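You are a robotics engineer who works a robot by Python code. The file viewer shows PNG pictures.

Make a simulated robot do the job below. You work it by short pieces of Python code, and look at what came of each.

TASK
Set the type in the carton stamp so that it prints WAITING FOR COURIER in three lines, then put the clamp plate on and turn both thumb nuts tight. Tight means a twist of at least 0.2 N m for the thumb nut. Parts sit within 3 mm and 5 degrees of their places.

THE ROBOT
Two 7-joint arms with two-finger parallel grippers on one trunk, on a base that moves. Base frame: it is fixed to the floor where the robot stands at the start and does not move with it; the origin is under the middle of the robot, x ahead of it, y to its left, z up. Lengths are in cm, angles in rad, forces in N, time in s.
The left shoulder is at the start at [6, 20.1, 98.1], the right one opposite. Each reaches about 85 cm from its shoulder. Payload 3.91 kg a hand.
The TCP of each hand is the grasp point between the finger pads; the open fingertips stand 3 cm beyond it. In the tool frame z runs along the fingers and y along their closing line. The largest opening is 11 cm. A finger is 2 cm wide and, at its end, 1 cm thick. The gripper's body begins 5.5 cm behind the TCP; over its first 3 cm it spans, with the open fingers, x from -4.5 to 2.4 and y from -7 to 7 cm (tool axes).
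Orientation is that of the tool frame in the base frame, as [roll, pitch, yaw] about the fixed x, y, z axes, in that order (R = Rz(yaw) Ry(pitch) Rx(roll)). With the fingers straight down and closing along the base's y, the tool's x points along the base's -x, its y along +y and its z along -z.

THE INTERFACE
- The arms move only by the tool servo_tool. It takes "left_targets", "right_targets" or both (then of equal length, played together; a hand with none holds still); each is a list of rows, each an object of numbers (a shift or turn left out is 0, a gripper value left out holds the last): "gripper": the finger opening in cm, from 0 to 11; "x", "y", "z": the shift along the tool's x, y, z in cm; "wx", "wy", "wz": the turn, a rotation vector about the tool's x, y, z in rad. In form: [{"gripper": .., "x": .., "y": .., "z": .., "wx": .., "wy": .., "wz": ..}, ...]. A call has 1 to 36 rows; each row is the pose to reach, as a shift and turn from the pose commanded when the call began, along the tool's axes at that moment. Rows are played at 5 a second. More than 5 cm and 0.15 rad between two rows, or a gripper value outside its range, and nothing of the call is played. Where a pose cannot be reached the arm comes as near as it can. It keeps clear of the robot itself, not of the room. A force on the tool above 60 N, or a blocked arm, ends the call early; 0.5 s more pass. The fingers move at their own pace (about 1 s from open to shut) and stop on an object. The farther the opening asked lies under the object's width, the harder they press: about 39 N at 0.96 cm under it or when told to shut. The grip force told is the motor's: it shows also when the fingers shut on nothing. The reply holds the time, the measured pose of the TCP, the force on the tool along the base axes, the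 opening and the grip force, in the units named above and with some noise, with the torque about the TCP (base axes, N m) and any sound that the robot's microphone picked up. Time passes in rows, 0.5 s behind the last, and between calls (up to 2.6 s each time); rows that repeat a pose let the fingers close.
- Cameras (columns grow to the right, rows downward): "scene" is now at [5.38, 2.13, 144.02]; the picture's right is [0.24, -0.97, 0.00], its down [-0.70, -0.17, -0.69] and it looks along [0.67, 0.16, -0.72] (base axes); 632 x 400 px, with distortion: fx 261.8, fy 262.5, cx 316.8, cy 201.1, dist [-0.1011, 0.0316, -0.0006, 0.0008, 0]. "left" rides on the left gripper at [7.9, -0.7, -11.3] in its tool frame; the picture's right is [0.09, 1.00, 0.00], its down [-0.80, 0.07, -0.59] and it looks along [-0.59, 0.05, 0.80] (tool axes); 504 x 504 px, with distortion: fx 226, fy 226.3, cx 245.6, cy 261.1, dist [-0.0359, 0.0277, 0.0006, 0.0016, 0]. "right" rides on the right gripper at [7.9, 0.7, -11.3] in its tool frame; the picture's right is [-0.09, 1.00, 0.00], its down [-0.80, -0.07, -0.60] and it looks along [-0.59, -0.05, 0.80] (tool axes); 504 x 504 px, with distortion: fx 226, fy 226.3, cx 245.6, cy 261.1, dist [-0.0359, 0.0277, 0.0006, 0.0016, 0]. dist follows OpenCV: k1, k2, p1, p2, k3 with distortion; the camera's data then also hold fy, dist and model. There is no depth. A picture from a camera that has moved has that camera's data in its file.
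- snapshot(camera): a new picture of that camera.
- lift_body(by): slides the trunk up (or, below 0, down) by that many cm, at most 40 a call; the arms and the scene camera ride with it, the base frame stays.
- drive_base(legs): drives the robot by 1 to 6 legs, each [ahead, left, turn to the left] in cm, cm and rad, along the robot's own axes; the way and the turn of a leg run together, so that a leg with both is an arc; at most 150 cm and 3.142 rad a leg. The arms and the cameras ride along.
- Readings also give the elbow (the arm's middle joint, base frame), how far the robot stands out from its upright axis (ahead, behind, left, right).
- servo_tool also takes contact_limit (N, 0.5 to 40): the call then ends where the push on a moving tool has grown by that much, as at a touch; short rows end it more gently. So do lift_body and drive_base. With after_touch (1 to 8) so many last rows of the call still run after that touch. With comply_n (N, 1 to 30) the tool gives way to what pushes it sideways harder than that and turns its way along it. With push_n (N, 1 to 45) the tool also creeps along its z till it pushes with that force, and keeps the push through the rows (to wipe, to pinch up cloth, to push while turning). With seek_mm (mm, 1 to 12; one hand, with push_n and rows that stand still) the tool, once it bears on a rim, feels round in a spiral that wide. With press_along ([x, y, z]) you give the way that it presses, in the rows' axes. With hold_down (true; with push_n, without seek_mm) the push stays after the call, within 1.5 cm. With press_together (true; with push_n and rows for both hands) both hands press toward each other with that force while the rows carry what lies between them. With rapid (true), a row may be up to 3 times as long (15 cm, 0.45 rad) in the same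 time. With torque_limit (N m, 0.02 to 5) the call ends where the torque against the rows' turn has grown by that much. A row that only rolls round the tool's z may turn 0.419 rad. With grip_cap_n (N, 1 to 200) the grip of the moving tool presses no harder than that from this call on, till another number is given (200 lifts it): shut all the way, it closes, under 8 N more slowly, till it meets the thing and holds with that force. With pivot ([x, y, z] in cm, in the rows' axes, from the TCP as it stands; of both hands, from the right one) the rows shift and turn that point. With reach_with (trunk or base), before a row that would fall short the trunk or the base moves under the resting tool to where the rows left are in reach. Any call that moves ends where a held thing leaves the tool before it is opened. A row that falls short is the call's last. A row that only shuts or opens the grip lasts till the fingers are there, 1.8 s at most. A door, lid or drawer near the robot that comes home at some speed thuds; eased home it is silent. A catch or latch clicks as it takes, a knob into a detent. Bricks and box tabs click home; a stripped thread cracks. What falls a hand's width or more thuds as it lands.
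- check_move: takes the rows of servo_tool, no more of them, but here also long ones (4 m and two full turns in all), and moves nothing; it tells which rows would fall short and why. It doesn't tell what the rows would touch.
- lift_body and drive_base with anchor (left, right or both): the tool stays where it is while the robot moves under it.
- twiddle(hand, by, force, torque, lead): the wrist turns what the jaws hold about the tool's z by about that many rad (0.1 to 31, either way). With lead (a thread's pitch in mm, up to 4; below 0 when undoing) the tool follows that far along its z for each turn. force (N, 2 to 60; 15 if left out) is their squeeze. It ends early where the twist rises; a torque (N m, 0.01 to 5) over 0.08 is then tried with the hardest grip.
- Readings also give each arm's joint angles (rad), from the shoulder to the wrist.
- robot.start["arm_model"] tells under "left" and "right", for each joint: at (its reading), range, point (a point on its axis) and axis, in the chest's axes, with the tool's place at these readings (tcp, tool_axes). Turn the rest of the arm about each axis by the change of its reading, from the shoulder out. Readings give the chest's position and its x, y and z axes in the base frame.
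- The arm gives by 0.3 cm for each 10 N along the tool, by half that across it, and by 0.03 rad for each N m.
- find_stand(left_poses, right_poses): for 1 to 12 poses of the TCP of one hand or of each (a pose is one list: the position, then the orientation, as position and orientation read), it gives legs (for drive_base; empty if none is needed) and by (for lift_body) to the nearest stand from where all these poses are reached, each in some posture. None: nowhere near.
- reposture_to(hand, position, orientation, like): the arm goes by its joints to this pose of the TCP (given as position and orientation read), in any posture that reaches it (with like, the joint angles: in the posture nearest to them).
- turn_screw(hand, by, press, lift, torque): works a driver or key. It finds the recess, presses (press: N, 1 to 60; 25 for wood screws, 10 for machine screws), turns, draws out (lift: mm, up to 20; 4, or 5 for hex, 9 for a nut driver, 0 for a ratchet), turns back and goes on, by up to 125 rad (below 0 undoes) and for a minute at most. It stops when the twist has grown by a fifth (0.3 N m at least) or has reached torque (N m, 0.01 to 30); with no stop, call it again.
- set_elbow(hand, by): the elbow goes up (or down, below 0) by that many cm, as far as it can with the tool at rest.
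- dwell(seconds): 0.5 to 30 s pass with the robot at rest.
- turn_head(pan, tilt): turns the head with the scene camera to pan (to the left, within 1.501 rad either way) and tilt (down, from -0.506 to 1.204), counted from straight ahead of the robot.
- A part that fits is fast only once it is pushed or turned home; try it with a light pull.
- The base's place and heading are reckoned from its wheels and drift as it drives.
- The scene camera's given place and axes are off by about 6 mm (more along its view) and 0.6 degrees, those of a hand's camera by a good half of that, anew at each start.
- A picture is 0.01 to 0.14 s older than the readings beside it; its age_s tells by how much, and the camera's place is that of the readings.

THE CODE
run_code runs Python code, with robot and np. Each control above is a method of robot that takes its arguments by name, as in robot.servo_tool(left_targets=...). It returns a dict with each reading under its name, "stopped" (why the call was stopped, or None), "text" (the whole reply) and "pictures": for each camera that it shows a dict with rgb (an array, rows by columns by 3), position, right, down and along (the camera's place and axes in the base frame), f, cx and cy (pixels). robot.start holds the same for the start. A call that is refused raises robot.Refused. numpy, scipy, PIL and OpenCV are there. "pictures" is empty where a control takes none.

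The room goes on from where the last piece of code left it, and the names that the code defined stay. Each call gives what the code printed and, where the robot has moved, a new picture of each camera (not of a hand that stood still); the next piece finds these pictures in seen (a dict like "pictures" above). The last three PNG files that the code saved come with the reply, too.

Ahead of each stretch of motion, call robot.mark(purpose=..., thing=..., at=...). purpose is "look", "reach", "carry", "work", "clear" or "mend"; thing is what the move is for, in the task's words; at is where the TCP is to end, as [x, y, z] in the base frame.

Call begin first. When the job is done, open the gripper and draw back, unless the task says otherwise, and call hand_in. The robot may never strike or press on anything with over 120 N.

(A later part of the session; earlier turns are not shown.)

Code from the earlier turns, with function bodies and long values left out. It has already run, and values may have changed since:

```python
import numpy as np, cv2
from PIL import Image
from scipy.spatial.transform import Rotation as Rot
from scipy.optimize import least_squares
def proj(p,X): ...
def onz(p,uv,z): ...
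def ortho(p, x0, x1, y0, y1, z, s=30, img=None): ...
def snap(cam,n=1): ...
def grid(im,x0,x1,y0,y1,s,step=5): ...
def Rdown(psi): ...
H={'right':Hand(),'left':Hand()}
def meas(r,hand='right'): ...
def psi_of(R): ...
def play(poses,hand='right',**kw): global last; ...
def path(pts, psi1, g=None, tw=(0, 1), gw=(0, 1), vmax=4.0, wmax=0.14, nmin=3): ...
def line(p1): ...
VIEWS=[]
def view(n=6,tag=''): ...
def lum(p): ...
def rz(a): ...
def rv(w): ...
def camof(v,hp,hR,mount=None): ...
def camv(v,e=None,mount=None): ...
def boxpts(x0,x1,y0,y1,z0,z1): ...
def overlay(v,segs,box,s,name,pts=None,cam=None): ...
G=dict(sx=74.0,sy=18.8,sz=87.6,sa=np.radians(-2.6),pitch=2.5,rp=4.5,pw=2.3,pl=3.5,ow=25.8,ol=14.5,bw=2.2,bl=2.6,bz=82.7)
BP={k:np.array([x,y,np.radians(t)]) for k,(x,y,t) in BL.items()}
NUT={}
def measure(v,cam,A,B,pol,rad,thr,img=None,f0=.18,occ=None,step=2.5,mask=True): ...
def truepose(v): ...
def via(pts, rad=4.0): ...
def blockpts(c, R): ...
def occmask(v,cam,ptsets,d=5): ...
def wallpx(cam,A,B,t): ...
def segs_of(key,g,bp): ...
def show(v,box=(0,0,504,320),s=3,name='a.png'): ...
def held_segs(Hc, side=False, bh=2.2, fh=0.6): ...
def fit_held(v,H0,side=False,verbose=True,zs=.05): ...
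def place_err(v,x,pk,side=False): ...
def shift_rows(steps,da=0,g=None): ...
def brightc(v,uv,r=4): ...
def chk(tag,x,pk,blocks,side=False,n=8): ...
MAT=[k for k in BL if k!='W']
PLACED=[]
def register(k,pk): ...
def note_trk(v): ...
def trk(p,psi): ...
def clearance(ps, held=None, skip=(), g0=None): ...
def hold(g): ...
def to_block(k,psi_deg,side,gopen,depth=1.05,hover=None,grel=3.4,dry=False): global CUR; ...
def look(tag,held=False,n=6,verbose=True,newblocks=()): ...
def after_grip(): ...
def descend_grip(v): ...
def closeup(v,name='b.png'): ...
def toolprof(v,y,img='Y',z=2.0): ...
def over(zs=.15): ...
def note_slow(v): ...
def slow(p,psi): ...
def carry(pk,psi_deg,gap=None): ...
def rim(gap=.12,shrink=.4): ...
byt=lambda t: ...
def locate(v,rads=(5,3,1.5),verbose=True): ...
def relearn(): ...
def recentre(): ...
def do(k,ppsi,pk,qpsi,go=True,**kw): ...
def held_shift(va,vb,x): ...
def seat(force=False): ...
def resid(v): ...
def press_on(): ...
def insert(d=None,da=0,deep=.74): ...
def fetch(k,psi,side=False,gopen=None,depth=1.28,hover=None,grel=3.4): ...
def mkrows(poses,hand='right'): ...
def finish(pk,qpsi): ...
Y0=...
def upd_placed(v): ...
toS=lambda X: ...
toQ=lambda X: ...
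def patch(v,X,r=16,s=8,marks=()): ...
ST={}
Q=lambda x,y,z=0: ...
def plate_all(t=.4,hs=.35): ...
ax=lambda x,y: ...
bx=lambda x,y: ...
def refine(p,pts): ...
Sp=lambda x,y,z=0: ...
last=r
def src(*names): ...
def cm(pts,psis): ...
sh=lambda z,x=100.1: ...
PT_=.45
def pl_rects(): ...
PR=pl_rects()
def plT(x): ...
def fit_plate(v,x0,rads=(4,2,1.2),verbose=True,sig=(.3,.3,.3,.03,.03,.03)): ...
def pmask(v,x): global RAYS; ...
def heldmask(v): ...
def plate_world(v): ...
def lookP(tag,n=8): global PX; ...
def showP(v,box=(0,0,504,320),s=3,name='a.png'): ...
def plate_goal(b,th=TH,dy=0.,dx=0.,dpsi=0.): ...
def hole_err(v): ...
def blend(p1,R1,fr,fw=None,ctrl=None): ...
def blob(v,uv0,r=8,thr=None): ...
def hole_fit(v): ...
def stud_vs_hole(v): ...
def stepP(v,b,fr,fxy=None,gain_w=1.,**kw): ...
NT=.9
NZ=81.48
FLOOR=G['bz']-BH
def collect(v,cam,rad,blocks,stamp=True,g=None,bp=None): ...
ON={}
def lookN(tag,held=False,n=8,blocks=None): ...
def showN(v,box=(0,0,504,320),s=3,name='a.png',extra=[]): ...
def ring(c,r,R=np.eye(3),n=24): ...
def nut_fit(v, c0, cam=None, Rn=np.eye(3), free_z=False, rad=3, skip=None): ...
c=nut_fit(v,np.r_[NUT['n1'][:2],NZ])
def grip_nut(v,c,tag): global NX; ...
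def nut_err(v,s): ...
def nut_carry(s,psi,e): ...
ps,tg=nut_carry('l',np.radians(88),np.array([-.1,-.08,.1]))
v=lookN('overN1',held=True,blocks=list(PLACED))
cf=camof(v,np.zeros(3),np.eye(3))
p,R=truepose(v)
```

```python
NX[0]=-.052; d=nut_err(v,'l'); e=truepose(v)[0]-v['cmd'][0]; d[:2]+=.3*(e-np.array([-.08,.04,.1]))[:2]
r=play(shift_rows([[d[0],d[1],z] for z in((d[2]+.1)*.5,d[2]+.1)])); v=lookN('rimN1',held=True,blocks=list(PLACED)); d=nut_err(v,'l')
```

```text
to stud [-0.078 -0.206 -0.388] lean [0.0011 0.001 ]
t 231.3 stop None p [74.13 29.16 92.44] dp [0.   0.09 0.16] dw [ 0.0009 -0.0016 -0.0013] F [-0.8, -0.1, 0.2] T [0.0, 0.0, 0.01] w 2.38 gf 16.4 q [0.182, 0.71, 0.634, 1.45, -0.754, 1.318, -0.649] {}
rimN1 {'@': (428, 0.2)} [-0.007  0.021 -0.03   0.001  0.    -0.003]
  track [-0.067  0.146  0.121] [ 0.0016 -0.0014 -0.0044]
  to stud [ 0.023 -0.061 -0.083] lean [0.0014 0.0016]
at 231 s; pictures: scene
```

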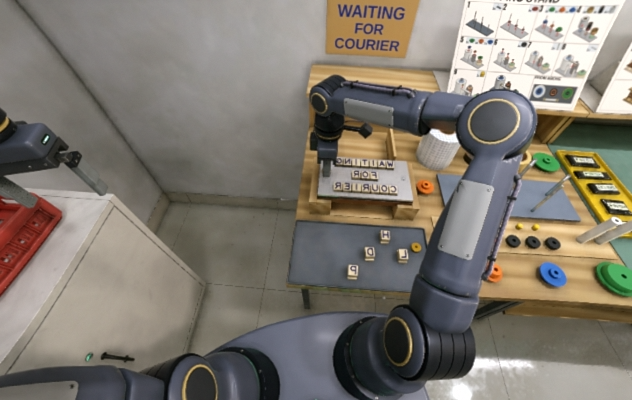

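```python
def touch(d,deep=.6,lim=3.5):
    hd=H['right']; rows=shift_rows([[d[0],d[1],z] for z in np.linspace(0,d[2]-deep,6)[1:]]); off=hd.p[2]-truepose(VIEWS[-1])[0][2]
    r=play(rows,contact_limit=lim)
    if r['stopped']: hd.p=np.r_[rows[-1][0][:2],r['right_position'][2]+off]; hd.R=rows[-1][1]; hd.psi=hd.psi_to
    return r
r=touch(d*[.7,.8,1]); v=lookN('tchN1',held=True,blocks=list(PLACED)); d=nut_err(v,'l'); p,R=truepose(v)
overlay(v,ring(p+R@NX,1.33)+ring(p+R@NX,.315)+ring(ST['l'],.25),(205,175,295,260),10,'b.png')
```

```text
t 232.9 stop stopped in row 5 (right hand): the force on the tool changed by as much as was asked; the commanded pose now lies on the row's line, as far along as the tool got p [74.08 28.91 91.82] dp [0. 0. 0.] dw [0. 0. 0.] F [1.0, -1.0, -1.2] T [-0.03, -0.04, -0.04] w 2.33 gf 15.1 q [0.183, 0.716, 0.628, 1.459, -0.759, 1.306, -0.646] {}
tchN1 {'@': (435, 0.18)} [ 0.105  0.144  0.036  0.001 -0.001 -0.005]
  track [-0.038  0.174  0.168] [-0.0009 -0.0008 -0.0076]
  to stud [-0.02  -0.032  0.449] lean [ 0.0008 -0.0009]
at 233 s; pictures: scene, right, b.png
```

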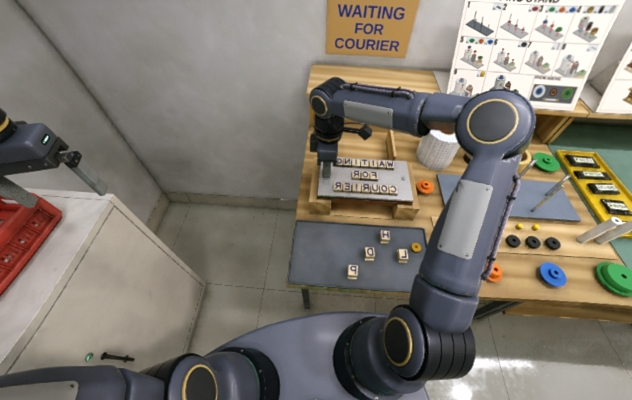

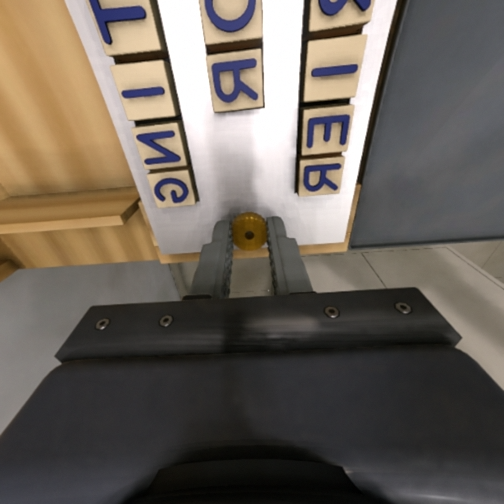

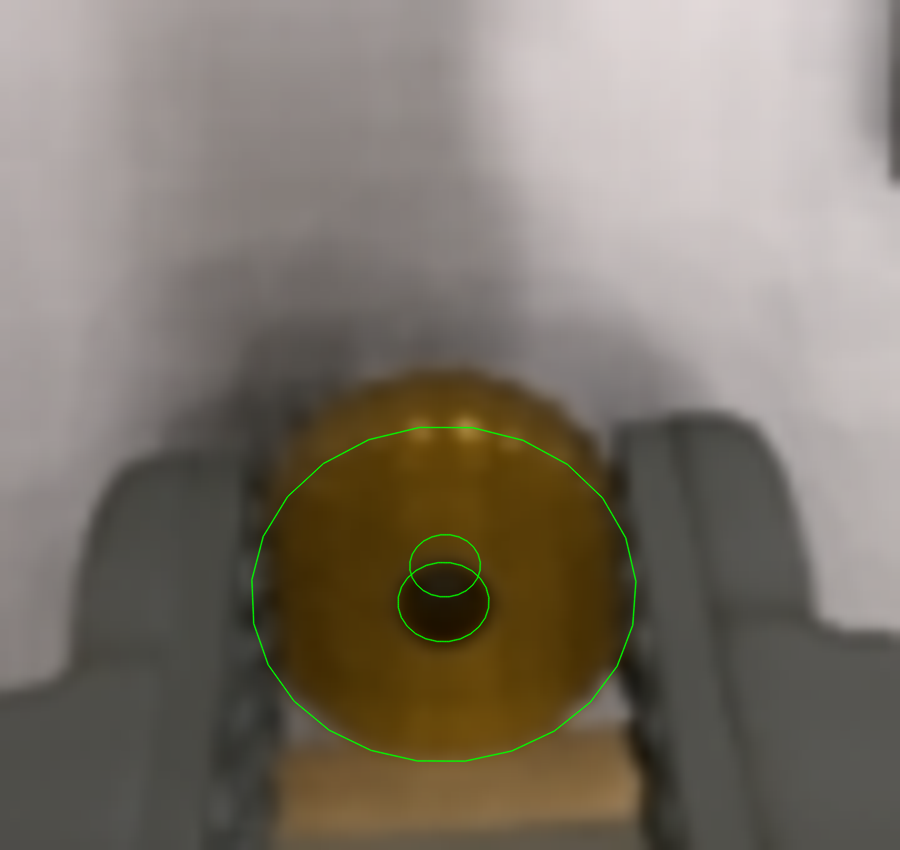

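```python
def twid(by,lead=1.,torque=.3,force=15):
    global last
    r=robot.twiddle(hand='right',by=by,force=force,torque=torque,lead=lead); last=r; hd=H['right']; hd.p,hd.R=meas(r); hd.psi=hd.psi_to=psi_of(hd.R); hd.g=r['right_grip_width']
    print([l for l in r['text'].split('\n') if not l.startswith(('left_','left ','chest','stands','trunk','head','robot x'))]); return r
def nut_on(v,s,z0):
    # height of the nut's top over the stud's tip, the nut taken on the stud's axis
    cam=camv(v); c=nut_fit(v,ST[s]+[0,0,z0],rad=3); a_=c-cam['position']; ah=a_[:2]/np.linalg.norm(a_[:2]); t=((ST[s]-cam['position'])[:2]@ah)/(a_[:2]@ah)
    P=cam['position']+t*a_; z=P[2]-ST[s][2]; p,R=truepose(v)
    print('  nut top over tip',round(z,3),'gap to plate',round(z-NT+1.42-PT_,3),'side',np.round((P-ST[s])[:2],3),'tips over plate',round((p+R@[0,0,3])[2]-G['sz']-PT_,3),'axis off',np.round((p+R@[0,Y0,2.7]-ST[s])[:2],3))
    uv=proj(cam,P)[0].astype(int); overlay(v,ring(P,1.32)+ring(P,.315)+ring(ST[s]-[0,0,1.42-PT_],1.32)[::2],(uv[0]-45,uv[1]-45,uv[0]+45,uv[1]+40),10,'b.png',v['nuv']); return z
robot.mark(purpose='work',thing='thumb nut (left)',at=[float(u) for u in ST['l']+[0,0,2.2]])
r=twid(9.4); ON['l']=.5; v=lookN('twN1',blocks=list(PLACED)); z=nut_on(v,'l',.3)
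```

```text
['clock: 262.0', 'right_position: [74.1, 29.23, 91.82]', 'right_orientation: [-3.135, 0.0, 1.562]', 'right_force: [0.0, 0.3, -0.7]', 'right_mean force: [0.1, -0.36, 0.02]', 'right_torque: [-0.02, -0.01, 0.03]', 'right_grip_width: 3.69', 'right_finger_force: 0.1', 'right_joint angles: [-0.663, 0.749, -0.724, 1.454, 0.138, 1.117, 1.845]', 'right_elbow: [47.09, 21.79, 126.13]', 'fingers rolled: 9.407', 'strokes: 4']
Traceback (most recent call last):
  File "code106", line 12, in <module>
    r=twid(9.4); ON['l']=.5; v=lookN('twN1',blocks=list(PLACED)); z=nut_on(v,'l',.3)
                               ~~~~~^^^^^^^^^^^^^^^^^^^^^^^^^^^^
  File "code99", line 23, in lookN
    locate(v); p,R=truepose(v); print('  track',np.round(p-v['cmd'][0],3),np.round(Rot.from_matrix(R@v['cmd'][1].T).as_rotvec(),4)); return v
    ~~~~~~^^^
  File "code45", line 11, in locate
    v['e']=np.r_[e0,0,0,0,0.]; bundle([v],[],rads=rads,mount=False,blocks=False,verbose=False,esig=(.12,.0015))
                               ~~~~~~^^^^^^^^^^^^^^^^^^^^^^^^^^^^^^^^^^^^^^^^^^^^^^^^^^^^^^^^^^^^^^^^^^^^^^^^^^
  File "code25", line 71, in bundle
    pre=[(np.concatenate([o[2] for o in ob]),np.concatenate([o[3] for o in ob]),np.concatenate([o[4] for o in ob]),np.concatenate([[j]*len(o[2]) for j,o in enumerate(ob)])) for ob in OB]
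          ~~~~~~~~~~~~~~^^^^^^^^^^^^^^^^^^^^
ValueError: need at least one array to concatenate
at 262 s; pictures: scene, right
```

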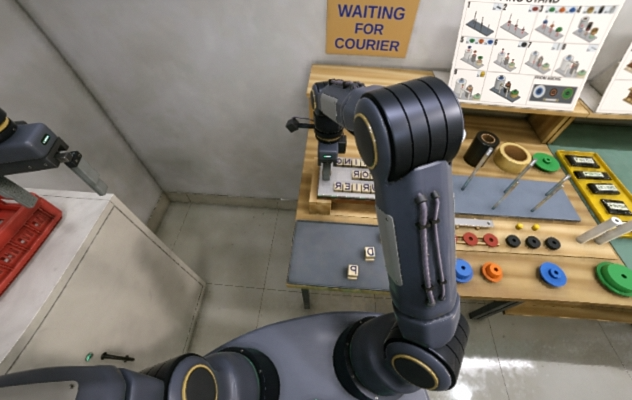

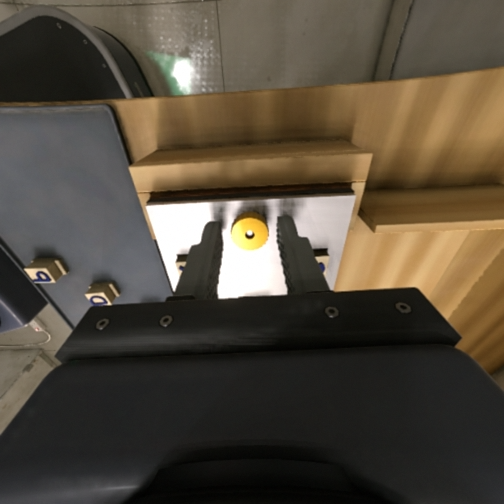

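```python
def nut_gap(s,n=10,z0=.3):
    v=view(n,'gap'+s); v['e']=np.zeros(6); v['lid']=True; cam=camv(v); lum(v); img=v['rgb'][...,2].astype(float)
    cP=Sp(0,0,PT_); Rs=rz(G['sa']); held=np.zeros((504,504),np.uint8)
    occ=occmask(v,cam,[blockpts(np.r_[BP[k][:2],G['sz']+G['up']],rz(BP[k][2])) for k in PLACED]+[boxpts(-1.4,1.4,-1.4,1.4,-1,.6)+ST[n_] for n_ in ON])
    for rad in(5,2.5,1.5):
        cam=camv(v); OB=[]
        for A,B in PR[0]:
            A,B=cP+Rs@A,cP+Rs@B; o=measure(v,cam,A,B,1,rad,15,img=img,f0=.03,occ=occ)
            if o: OB.append((A+o[0][:,None]*(B-A),o[1],o[2]))
        for k in MAT+PLACED:
            pass
        for k,i,fr,uv,nr in collect(v,cam,min(rad,3),list(MAT)+PLACED):
            A,B=segs_of(k,G,BP)[i]; OB.append((A+fr[:,None]*(B-A),uv,nr))
        X,U,N=[np.concatenate([o[j] for o in OB]) for j in range(3)]
        def f(e,raw=False):
            d=((proj(camv(v,e),X)-U)*N).sum(1)
            return d if raw else np.r_[np.sign(d)*np.sqrt(np.log1p((d/max(.35,rad/4))**2))*.8,e/([.1]*3+[.0015]*3)]
        v['e']=least_squares(f,v['e']).x
    d=f(v['e'],True); v['uv']=U; v['blocks']=list(MAT)+PLACED; print('  fit',len(d),round(float(np.median(np.abs(d))),2),np.round(v['e'],3),np.round(truepose(v)[0],3))
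    showN(v,extra=[(cP+Rs@A,cP+Rs@B) for A,B in PR[0]]); return v,nut_on(v,s,z0)
v,z=nut_gap('l')
```

```text
fit 89 0.12 [ 0.103  0.08  -0.094 -0.001  0.002 -0.001] [74.123 29.287 91.704]
  nut [74.101 29.278 89.416] r [0.324 1.286] [(18, 0.12), (60, 0.17)]
  nut top over tip 0.184 gap to plate 0.254 side [-0.02   0.002] tips over plate 0.559 axis off [-0.032  0.079]
at 262 s; pictures: a.png, b.png
```

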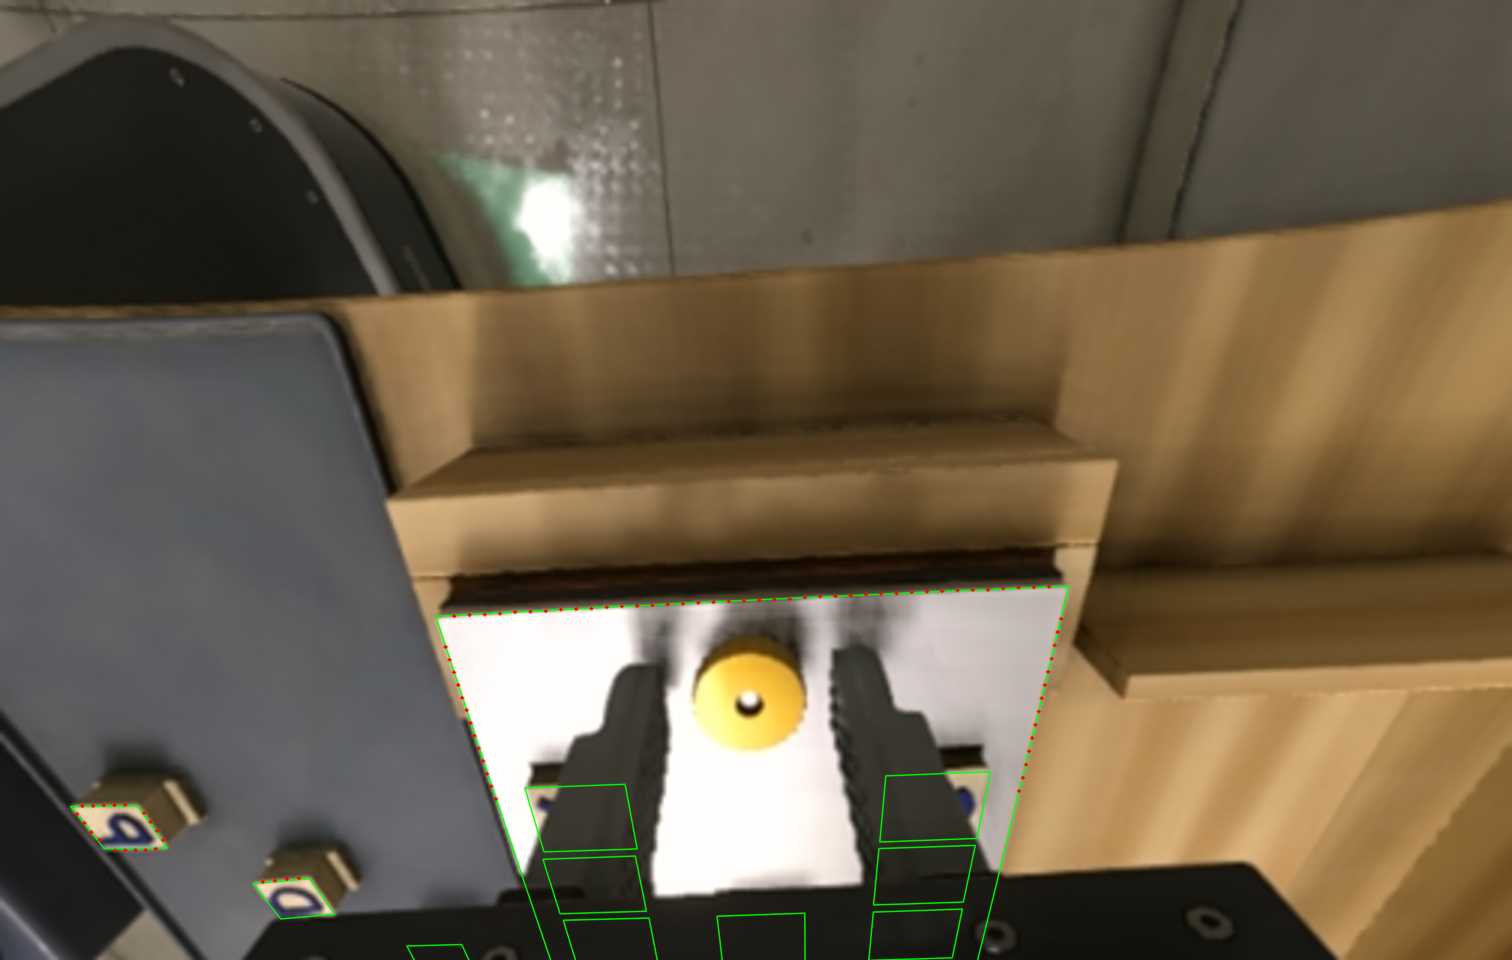

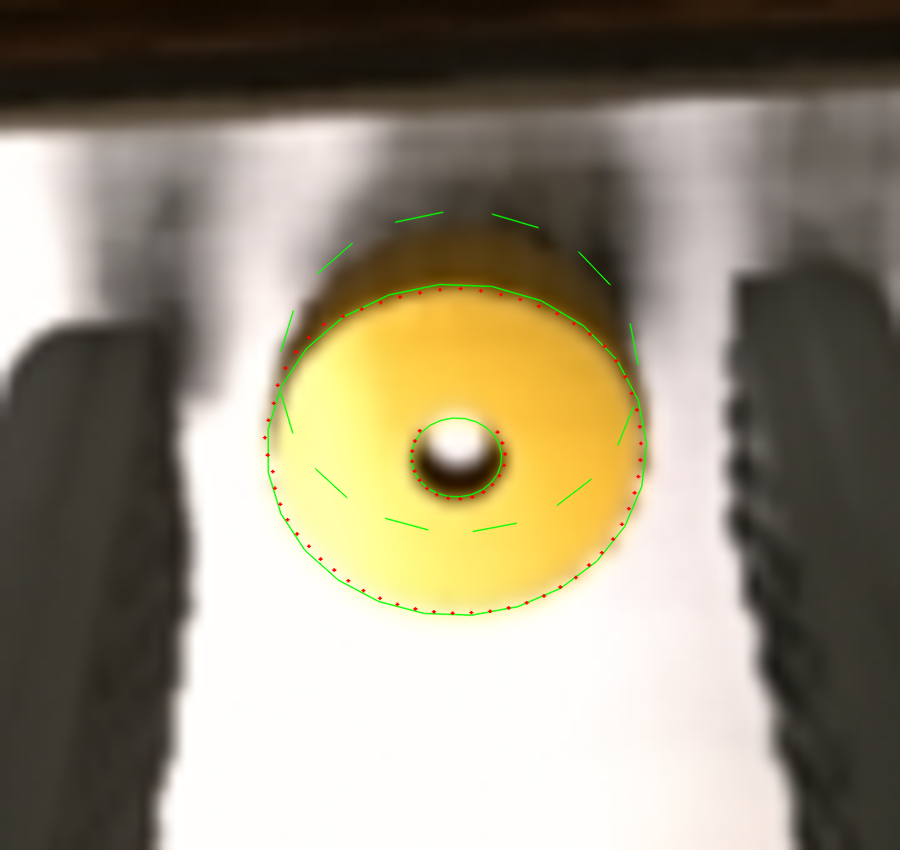

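```python
r=twid(31); print(r['stopped']); v,z=nut_gap('l',z0=0)
```

```text
['clock: 327.5', 'right_position: [74.04, 29.17, 91.73]', 'right_orientation: [-3.139, 0.003, 0.396]', 'right_force: [-0.2, 0.0, -0.3]', 'right_mean force: [-0.48, 0.03, -0.35]', 'right_torque: [-0.01, 0.0, 0.02]', 'right_grip_width: 3.67', 'right_finger_force: 0.1', 'right_joint angles: [-0.801, 0.866, -1.011, 1.456, 0.389, 1.157, 2.831]', 'right_elbow: [45.62, 26.49, 125.03]', 'fingers rolled: 16.877', 'strokes: 7', 'stopped: the twist at the wrist rose to the torque asked for']
the twist at the wrist rose to the torque asked for
  fit 352 0.12 [ 0.118  0.012 -0.001  0.001 -0.002 -0.004] [74.122 29.165 91.781]
  nut [74.061 29.206 89.116] r [0.342 1.284] [(24, 0.07), (60, 0.07)]
  nut top over tip 0.094 gap to plate 0.164 side [-0.004  0.013] tips over plate 0.635 axis off [-0.005 -0.02 ]
at 328 s; pictures: scene, right, a.png, b.png
```

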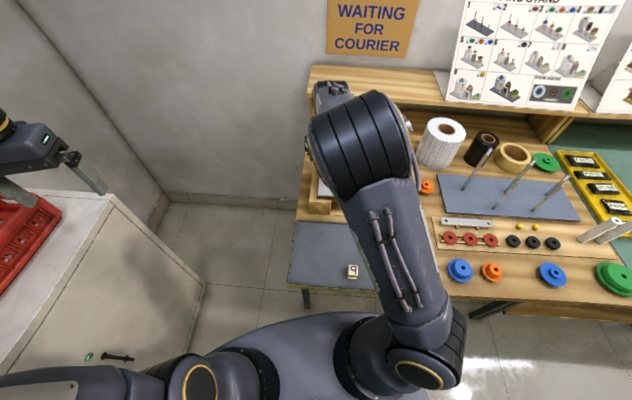

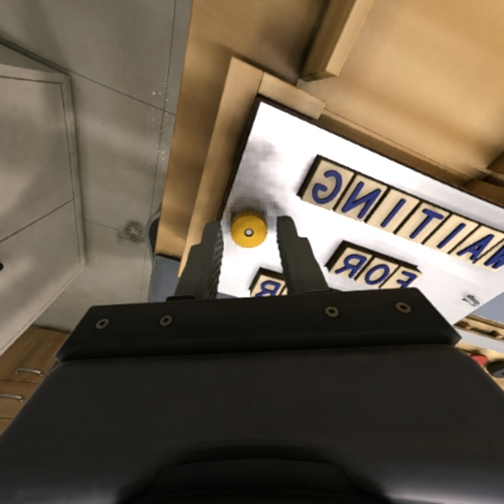

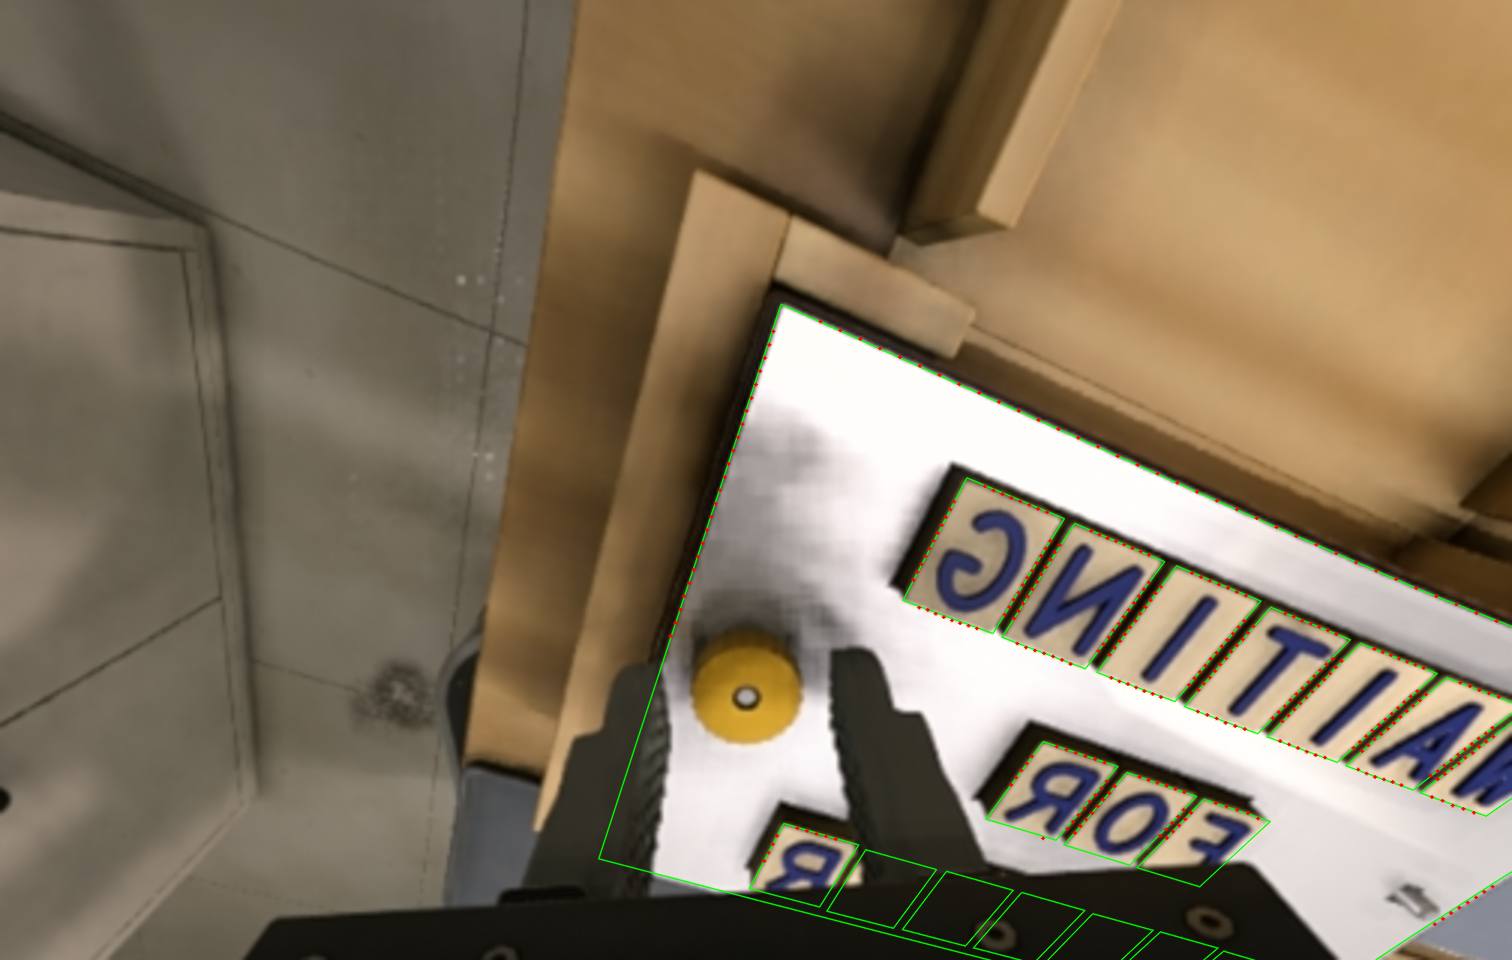

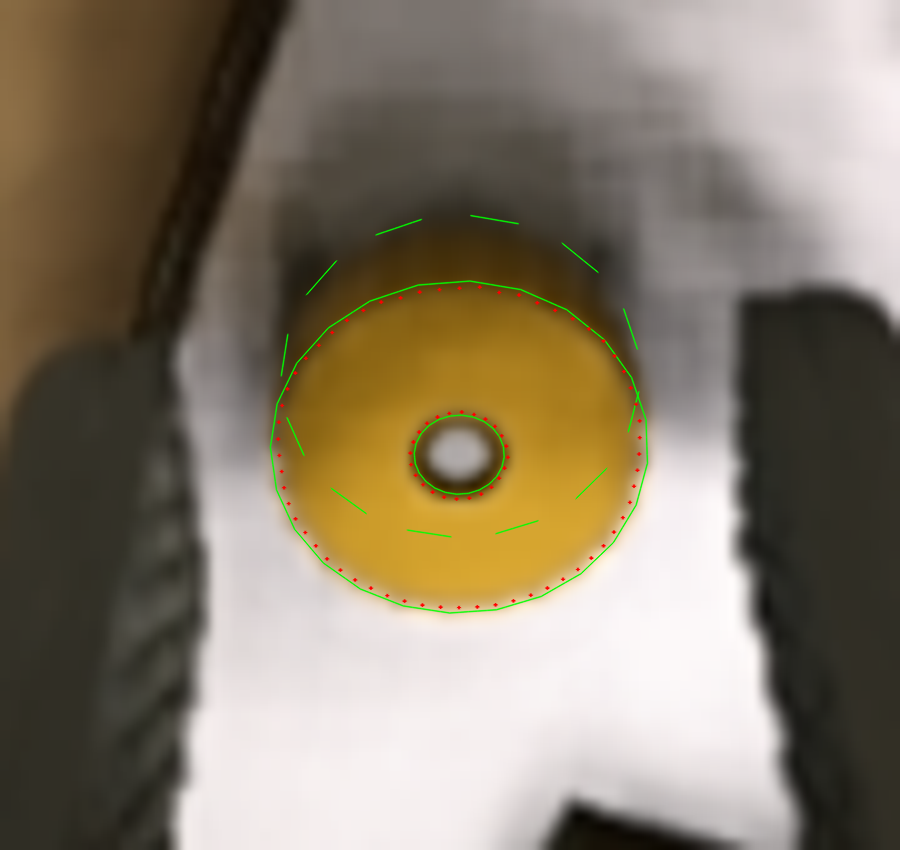

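```python
ON['l']=.05
u=[u for u in VIEWS if u['tag']=='gripO1'][-1]; u2=[u for u in VIEWS if u['tag']=='gripA'][-1]
ims=[grid(ortho(camv(w_),48,63,-3,13,81.0,40),48,63,-3,13,40,2) for w_ in(u,u2)]
Image.fromarray(np.concatenate(ims,1)).save('a.png')
sc=snap('scene',4)
for nm,b_,t_ in(('rod1',(464,189),(490,150)),('rod2',(504,193),(531,163))):
    B=np.ravel(onz(sc,np.array(b_,float),81)); zs=np.arange(81,110,.25); uv=proj(sc,np.c_[np.tile(B[:2],(len(zs),1)),zs]); print(nm,np.round(B,1),zs[np.argmin(np.linalg.norm(uv-t_,axis=1))])
hd=H['right']; p,R=truepose(v); hd.p=p-np.array([0,0,.1]); hd.psi=hd.psi_to=psi_of(R); hd.R=Rdown(hd.psi); print(np.degrees(hd.psi),np.round(Rot.from_matrix(R@hd.R.T).as_rotvec(),4))
NTGT=np.r_[NUT['n2'][:2],FLOOR+.17+3]; end=NTGT+[0,0,1.3]-np.array([-.15,0,.08]); p0=hd.p.copy()
pts=via([p0,[p0[0],p0[1],94.5],[end[0],end[1],94.],end],[1.8,6])
ps=path(pts,np.radians(-70),g=3.7,tw=(.06,.85),gw=(.15,.7),vmax=4.0)
print(len(ps),clearance(ps),robot.check_move(right_targets=mkrows(ps))['text']); print(np.round([p_ for p_,_,_ in ps],1))
```

```text
rod1 [ 75.7 -13.   81. ] 97.25
rod2 [ 74.8 -25.7  81. ] 94.25
-157.5339333091416 [ 0.0031  0.002  -0.    ]
16 {'plate': 0.57} every row is in reach
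[[74.1 29.2 92.4]
 [73.6 28.5 94.2]
 [72.1 26.5 94.4]
 [70.5 24.3 94.4]
 [68.8 22.1 94.4]
 [67.1 19.9 94.3]
 [65.5 17.7 94.3]
 [63.8 15.5 94.2]
 [62.2 13.3 94.2]
 [60.5 11.1 94.1]
 [58.9  8.9 94.1]
 [57.3  6.9 93.2]
 [56.2  5.4 91.2]
 [55.7  4.7 87.9]
 [55.6  4.6 85.7]
 [55.6  4.6 85. ]]
at 328 s; pictures: scene, a.png
```

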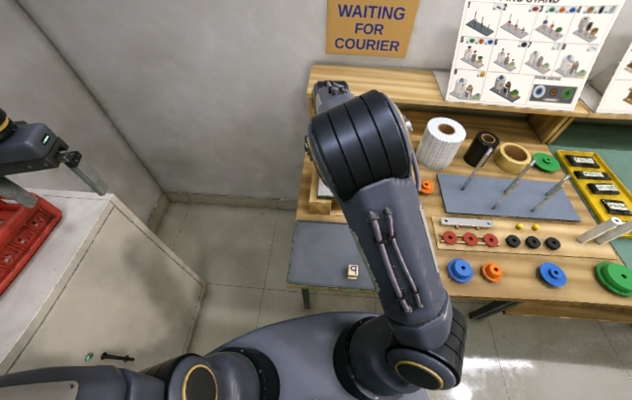

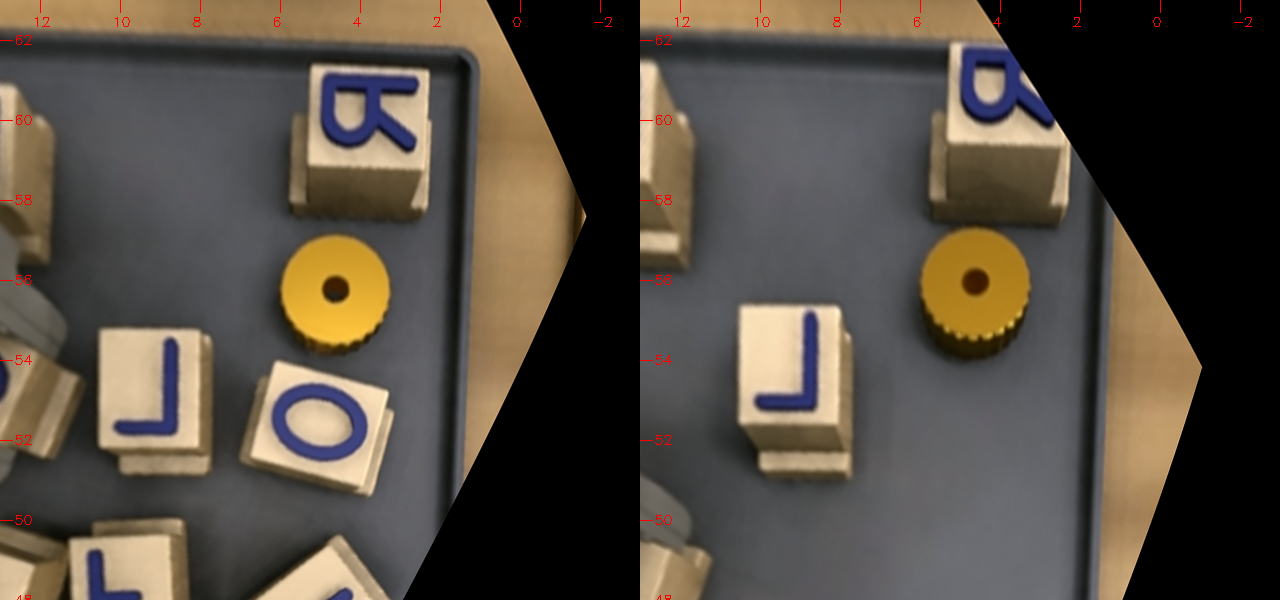

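```python
hd=H['right']; pts=via([p0,[p0[0],p0[1],94.6],[end[0],end[1],94.],end],[1.3,6])
ps=path(pts,np.radians(-80),g=3.7,tw=(.07,.85),gw=(.15,.7),vmax=4.0)
ps=[(p0+[0,0,.35],hd.R.copy(),None)]+ps if ps[0][0][2]-p0[2]>.6 else ps
print(np.round([p_ for p_,_,_ in ps[:4]],2),robot.check_move(right_targets=mkrows(ps))['text'])
robot.mark(purpose='reach',thing='second thumb nut',at=[float(u) for u in NTGT])
r=play(ps); v=lookN('hovN2')
c=nut_fit(v,np.r_[NUT['n2'][:2],NZ+.02]); showN(v,extra=ring(c,1.33)+ring(c,.315))
overlay(v,ring(c,1.33)+ring(c,.315)+ring(c-[0,0,NT],1.33),(205,175,295,260),10,'b.png',v['nuv'])
print(truepose(v)[0])
```

```text
[[74.12 29.17 92.03]
 [74.12 29.17 92.41]
 [73.78 28.71 94.36]
 [72.09 26.47 94.53]] every row is in reach
t 331.8 stop None p [55.59  4.61 84.77] dp [-0.06 -0.04 -0.19] dw [ 0.007   0.0006 -0.0003] F [-0.1, 0.6, 0.4] T [0.02, 0.01, -0.02] w 3.67 gf 0.1 q [-1.489, -0.25, -1.808, 2.279, -0.794, 0.848, 1.861] {}
hovN2 {'B': (102, 0.11)} [-0.095 -0.105 -0.04   0.    -0.001  0.001]
  track [-0.151 -0.183 -0.191] [0.0068 0.0005 0.0001]
  nut [55.478  4.655 81.5  ] r [0.307 1.329] [(24, 0.16), (60, 0.09)]
[55.49738488  4.46512452 84.76902587]
at 332 s; pictures: scene, right, a.png, b.png
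```

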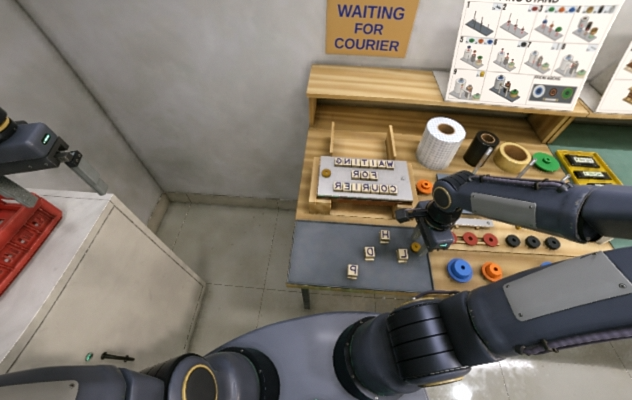

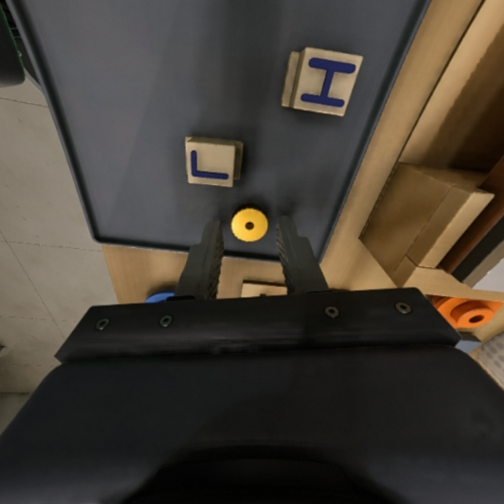

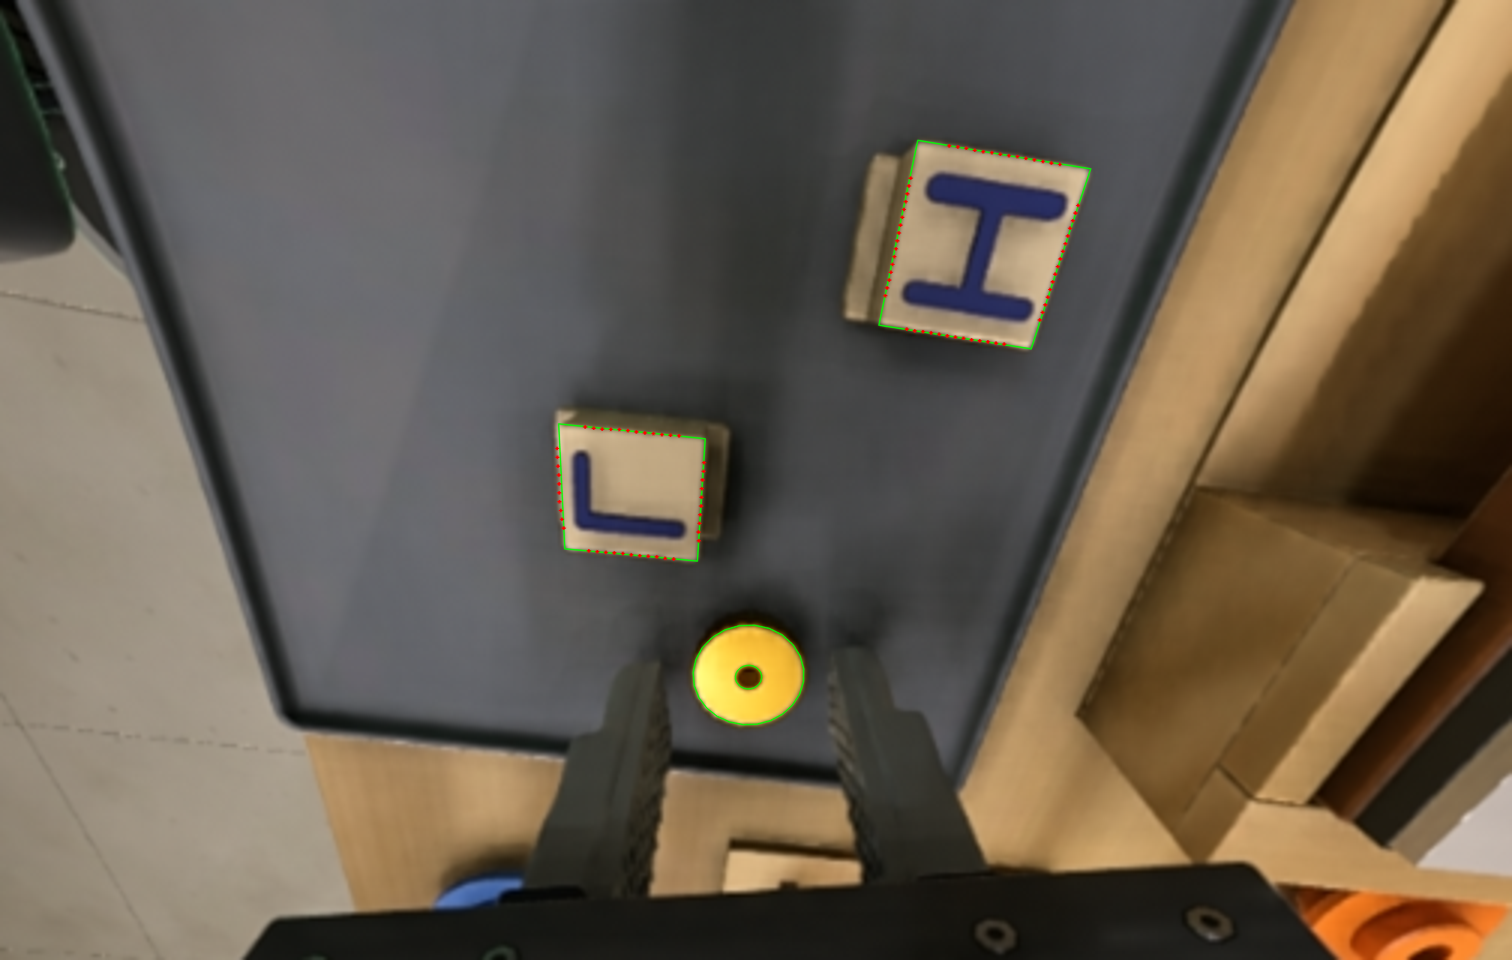

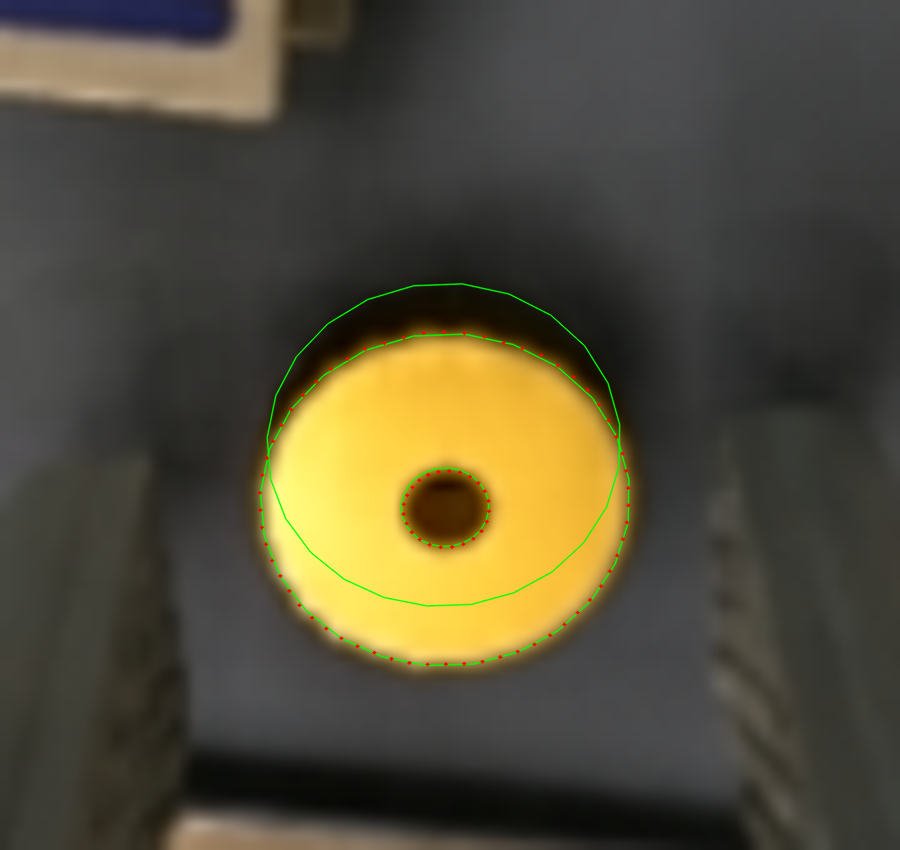

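```python
print(last['right_elbow'],last['chest position'])
hd=H['right']; p,R=truepose(v); hd.p=p-np.array([-.17,.02,.07]); v['cmd']=(hd.p.copy(),hd.R.copy())
hd.R=rv([.004,0,0])@hd.R
def grip_nut(v,c,tag):
    global NX
    p,R=truepose(v); hd=H['right']; tg=np.r_[c[:2],FLOOR+.17]; R1=Rdown(hd.psi); Rn=R1@hd.R.T@R
    d=tg-(p+Rn@[0,Y0,3]); hd.psi_to=hd.psi
    rows=[(hd.p+s_,R1,None) for s_ in(d*[.8,.8,.3],d*[1,1,.75],d)]
    r=play(rows+[(rows[-1][0],rows[-1][1],1.9)]); v=lookN(tag,held=True); p,R=truepose(v)
    n0=R.T@(np.r_[c[:2],NZ]-p); print('by map',np.round(n0,3)); n0[1]=Y0
    cf=camof(v,np.zeros(3),np.eye(3)); NX=nut_fit(v,n0,cam=cf,Rn=np.diag([1.,-1,-1]),skip=lambda D:np.abs(D[:,1])>.93)
    overlay(v,ring(NX,1.33)+ring(NX,.315),(205,185,295,270),10,'b.png',v['nuv'],cam=cf); return v
v=grip_nut(v,c,'gripN2'); VN=v
```

```text
[34.69, -6.31, 126.07] [19.94, 30.53, 98.09]
t 333.4 stop None p [55.54  4.85 83.76] dp [-0.13  0.22  0.09] dw [-0.0024  0.0022 -0.0033] F [0.0, 0.6, 0.2] T [-0.04, 0.05, -0.01] w 2.37 gf 20.2 q [-1.567, -0.288, -1.876, 2.293, -0.867, 0.843, 1.934] {}
gripN2 {'B': (110, 0.14)} [-0.152 -0.123 -0.011  0.    -0.001  0.001]
  track [-0.236  0.052  0.087] [-0.0015  0.0014 -0.0013]
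by map [-0.032  0.045  2.276]
  nut [-0.072 -0.024  2.276] r [0.313 1.331] [(24, 0.11), (46, 0.15)]
at 333 s; pictures: scene, right, b.png
```

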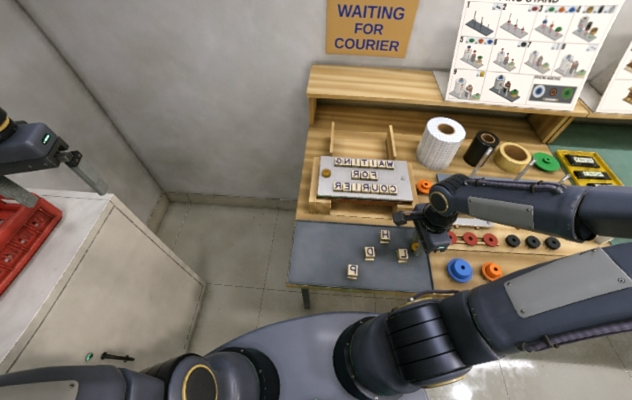

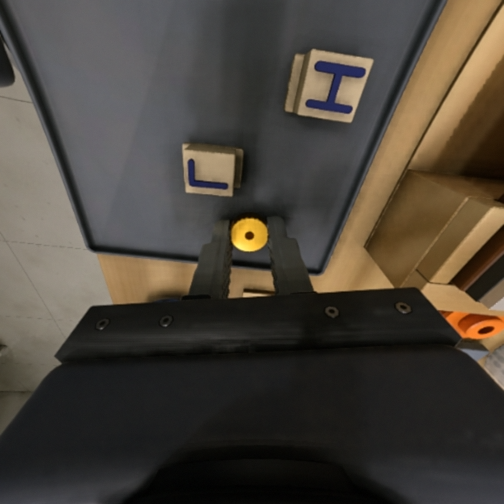

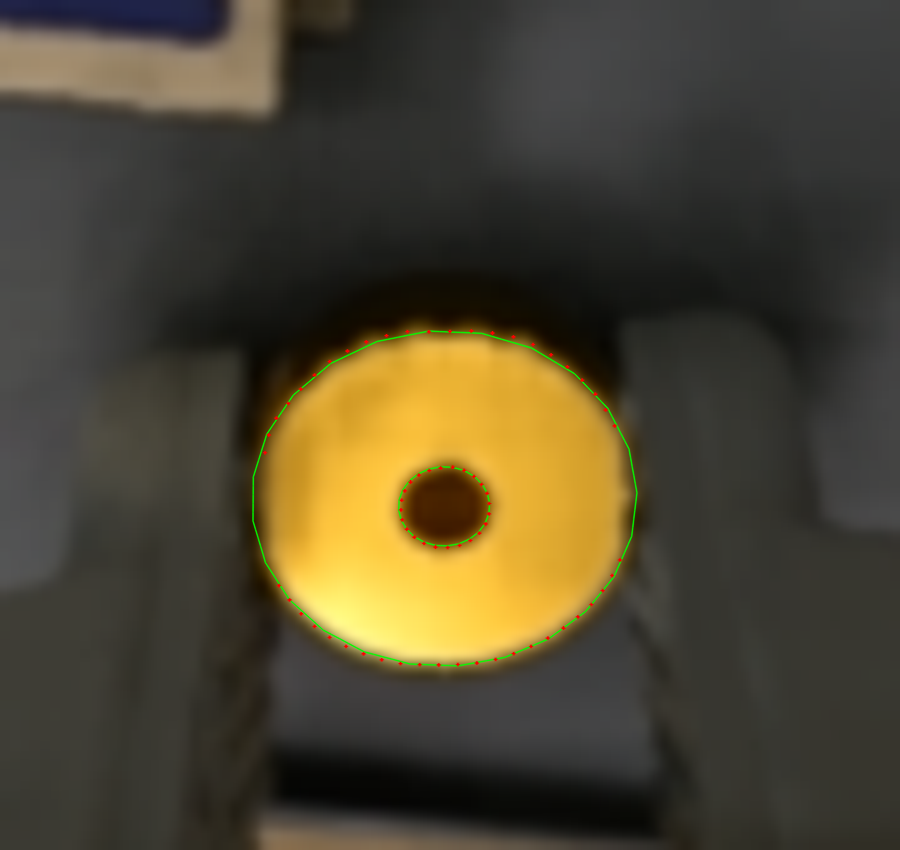

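```python
NX[0]=-.065; NX[1]=-.021; NUT.pop('n2')
ps,tg=nut_carry('r',np.radians(15),np.array([-.12,0,.05]))
P=[ps[-1][0]]*3; print(robot.check_move(right_targets=mkrows(ps+[(ps[-1][0]-[0,0,1.2],Rdown(np.radians(a_)),None) for a_ in(15,-40,-100,-140)]))['text'])
robot.mark(purpose='carry',thing='second thumb nut',at=[float(u) for u in tg])
r=play(ps); v=lookN('overN2',held=True,blocks=list(PLACED)); print(r['right_elbow'])
cf=camof(v,np.zeros(3),np.eye(3)); n_=nut_fit(v,NX,cam=cf,Rn=np.diag([1.,-1,-1]),skip=lambda D:np.abs(D[:,1])>.93,rad=2)
d=nut_err(v,'r'); p,R=truepose(v)
showN(v,extra=[(Sp(0,0,PT_)+rz(G['sa'])@A,Sp(0,0,PT_)+rz(G['sa'])@B) for A,B in PR[0]+PR[4]])
overlay(v,ring(p+R@NX,1.33)+ring(p+R@NX,.315)+ring(ST['r'],.25)+ring(ST['r']-[0,0,.97],.3),(205,175,295,260),10,'b.png',v['nuv'])
```

```text
17 {'plate': 0.24, 'stud': -0.18} every row is in reach
every row is in reach
t 337.2 stop None p [73.    7.75 92.8 ] dp [-0.28  0.27  0.21] dw [ 0.0022  0.0016 -0.0002] F [0.1, -0.9, -0.1] T [0.01, 0.03, 0.01] w 2.37 gf 19.6 q [-2.096, -0.703, -1.848, 1.6, -1.019, 1.494, 0.363] {}
overN2 {'@': (300, 0.13)} [-0.008 -0.131 -0.074 -0.     0.001 -0.004]
  track [-0.19   0.107  0.181] [ 0.0004  0.0033 -0.0034]
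[47.72, -10.33, 115.84]
  nut [-0.072 -0.021  2.276] r [0.315 1.278] [(24, 0.15), (29, 0.2)]
  to stud [ 0.081 -0.108 -0.481] lean [-0.0033  0.0004]
at 337 s; pictures: scene, right, a.png, b.png
```

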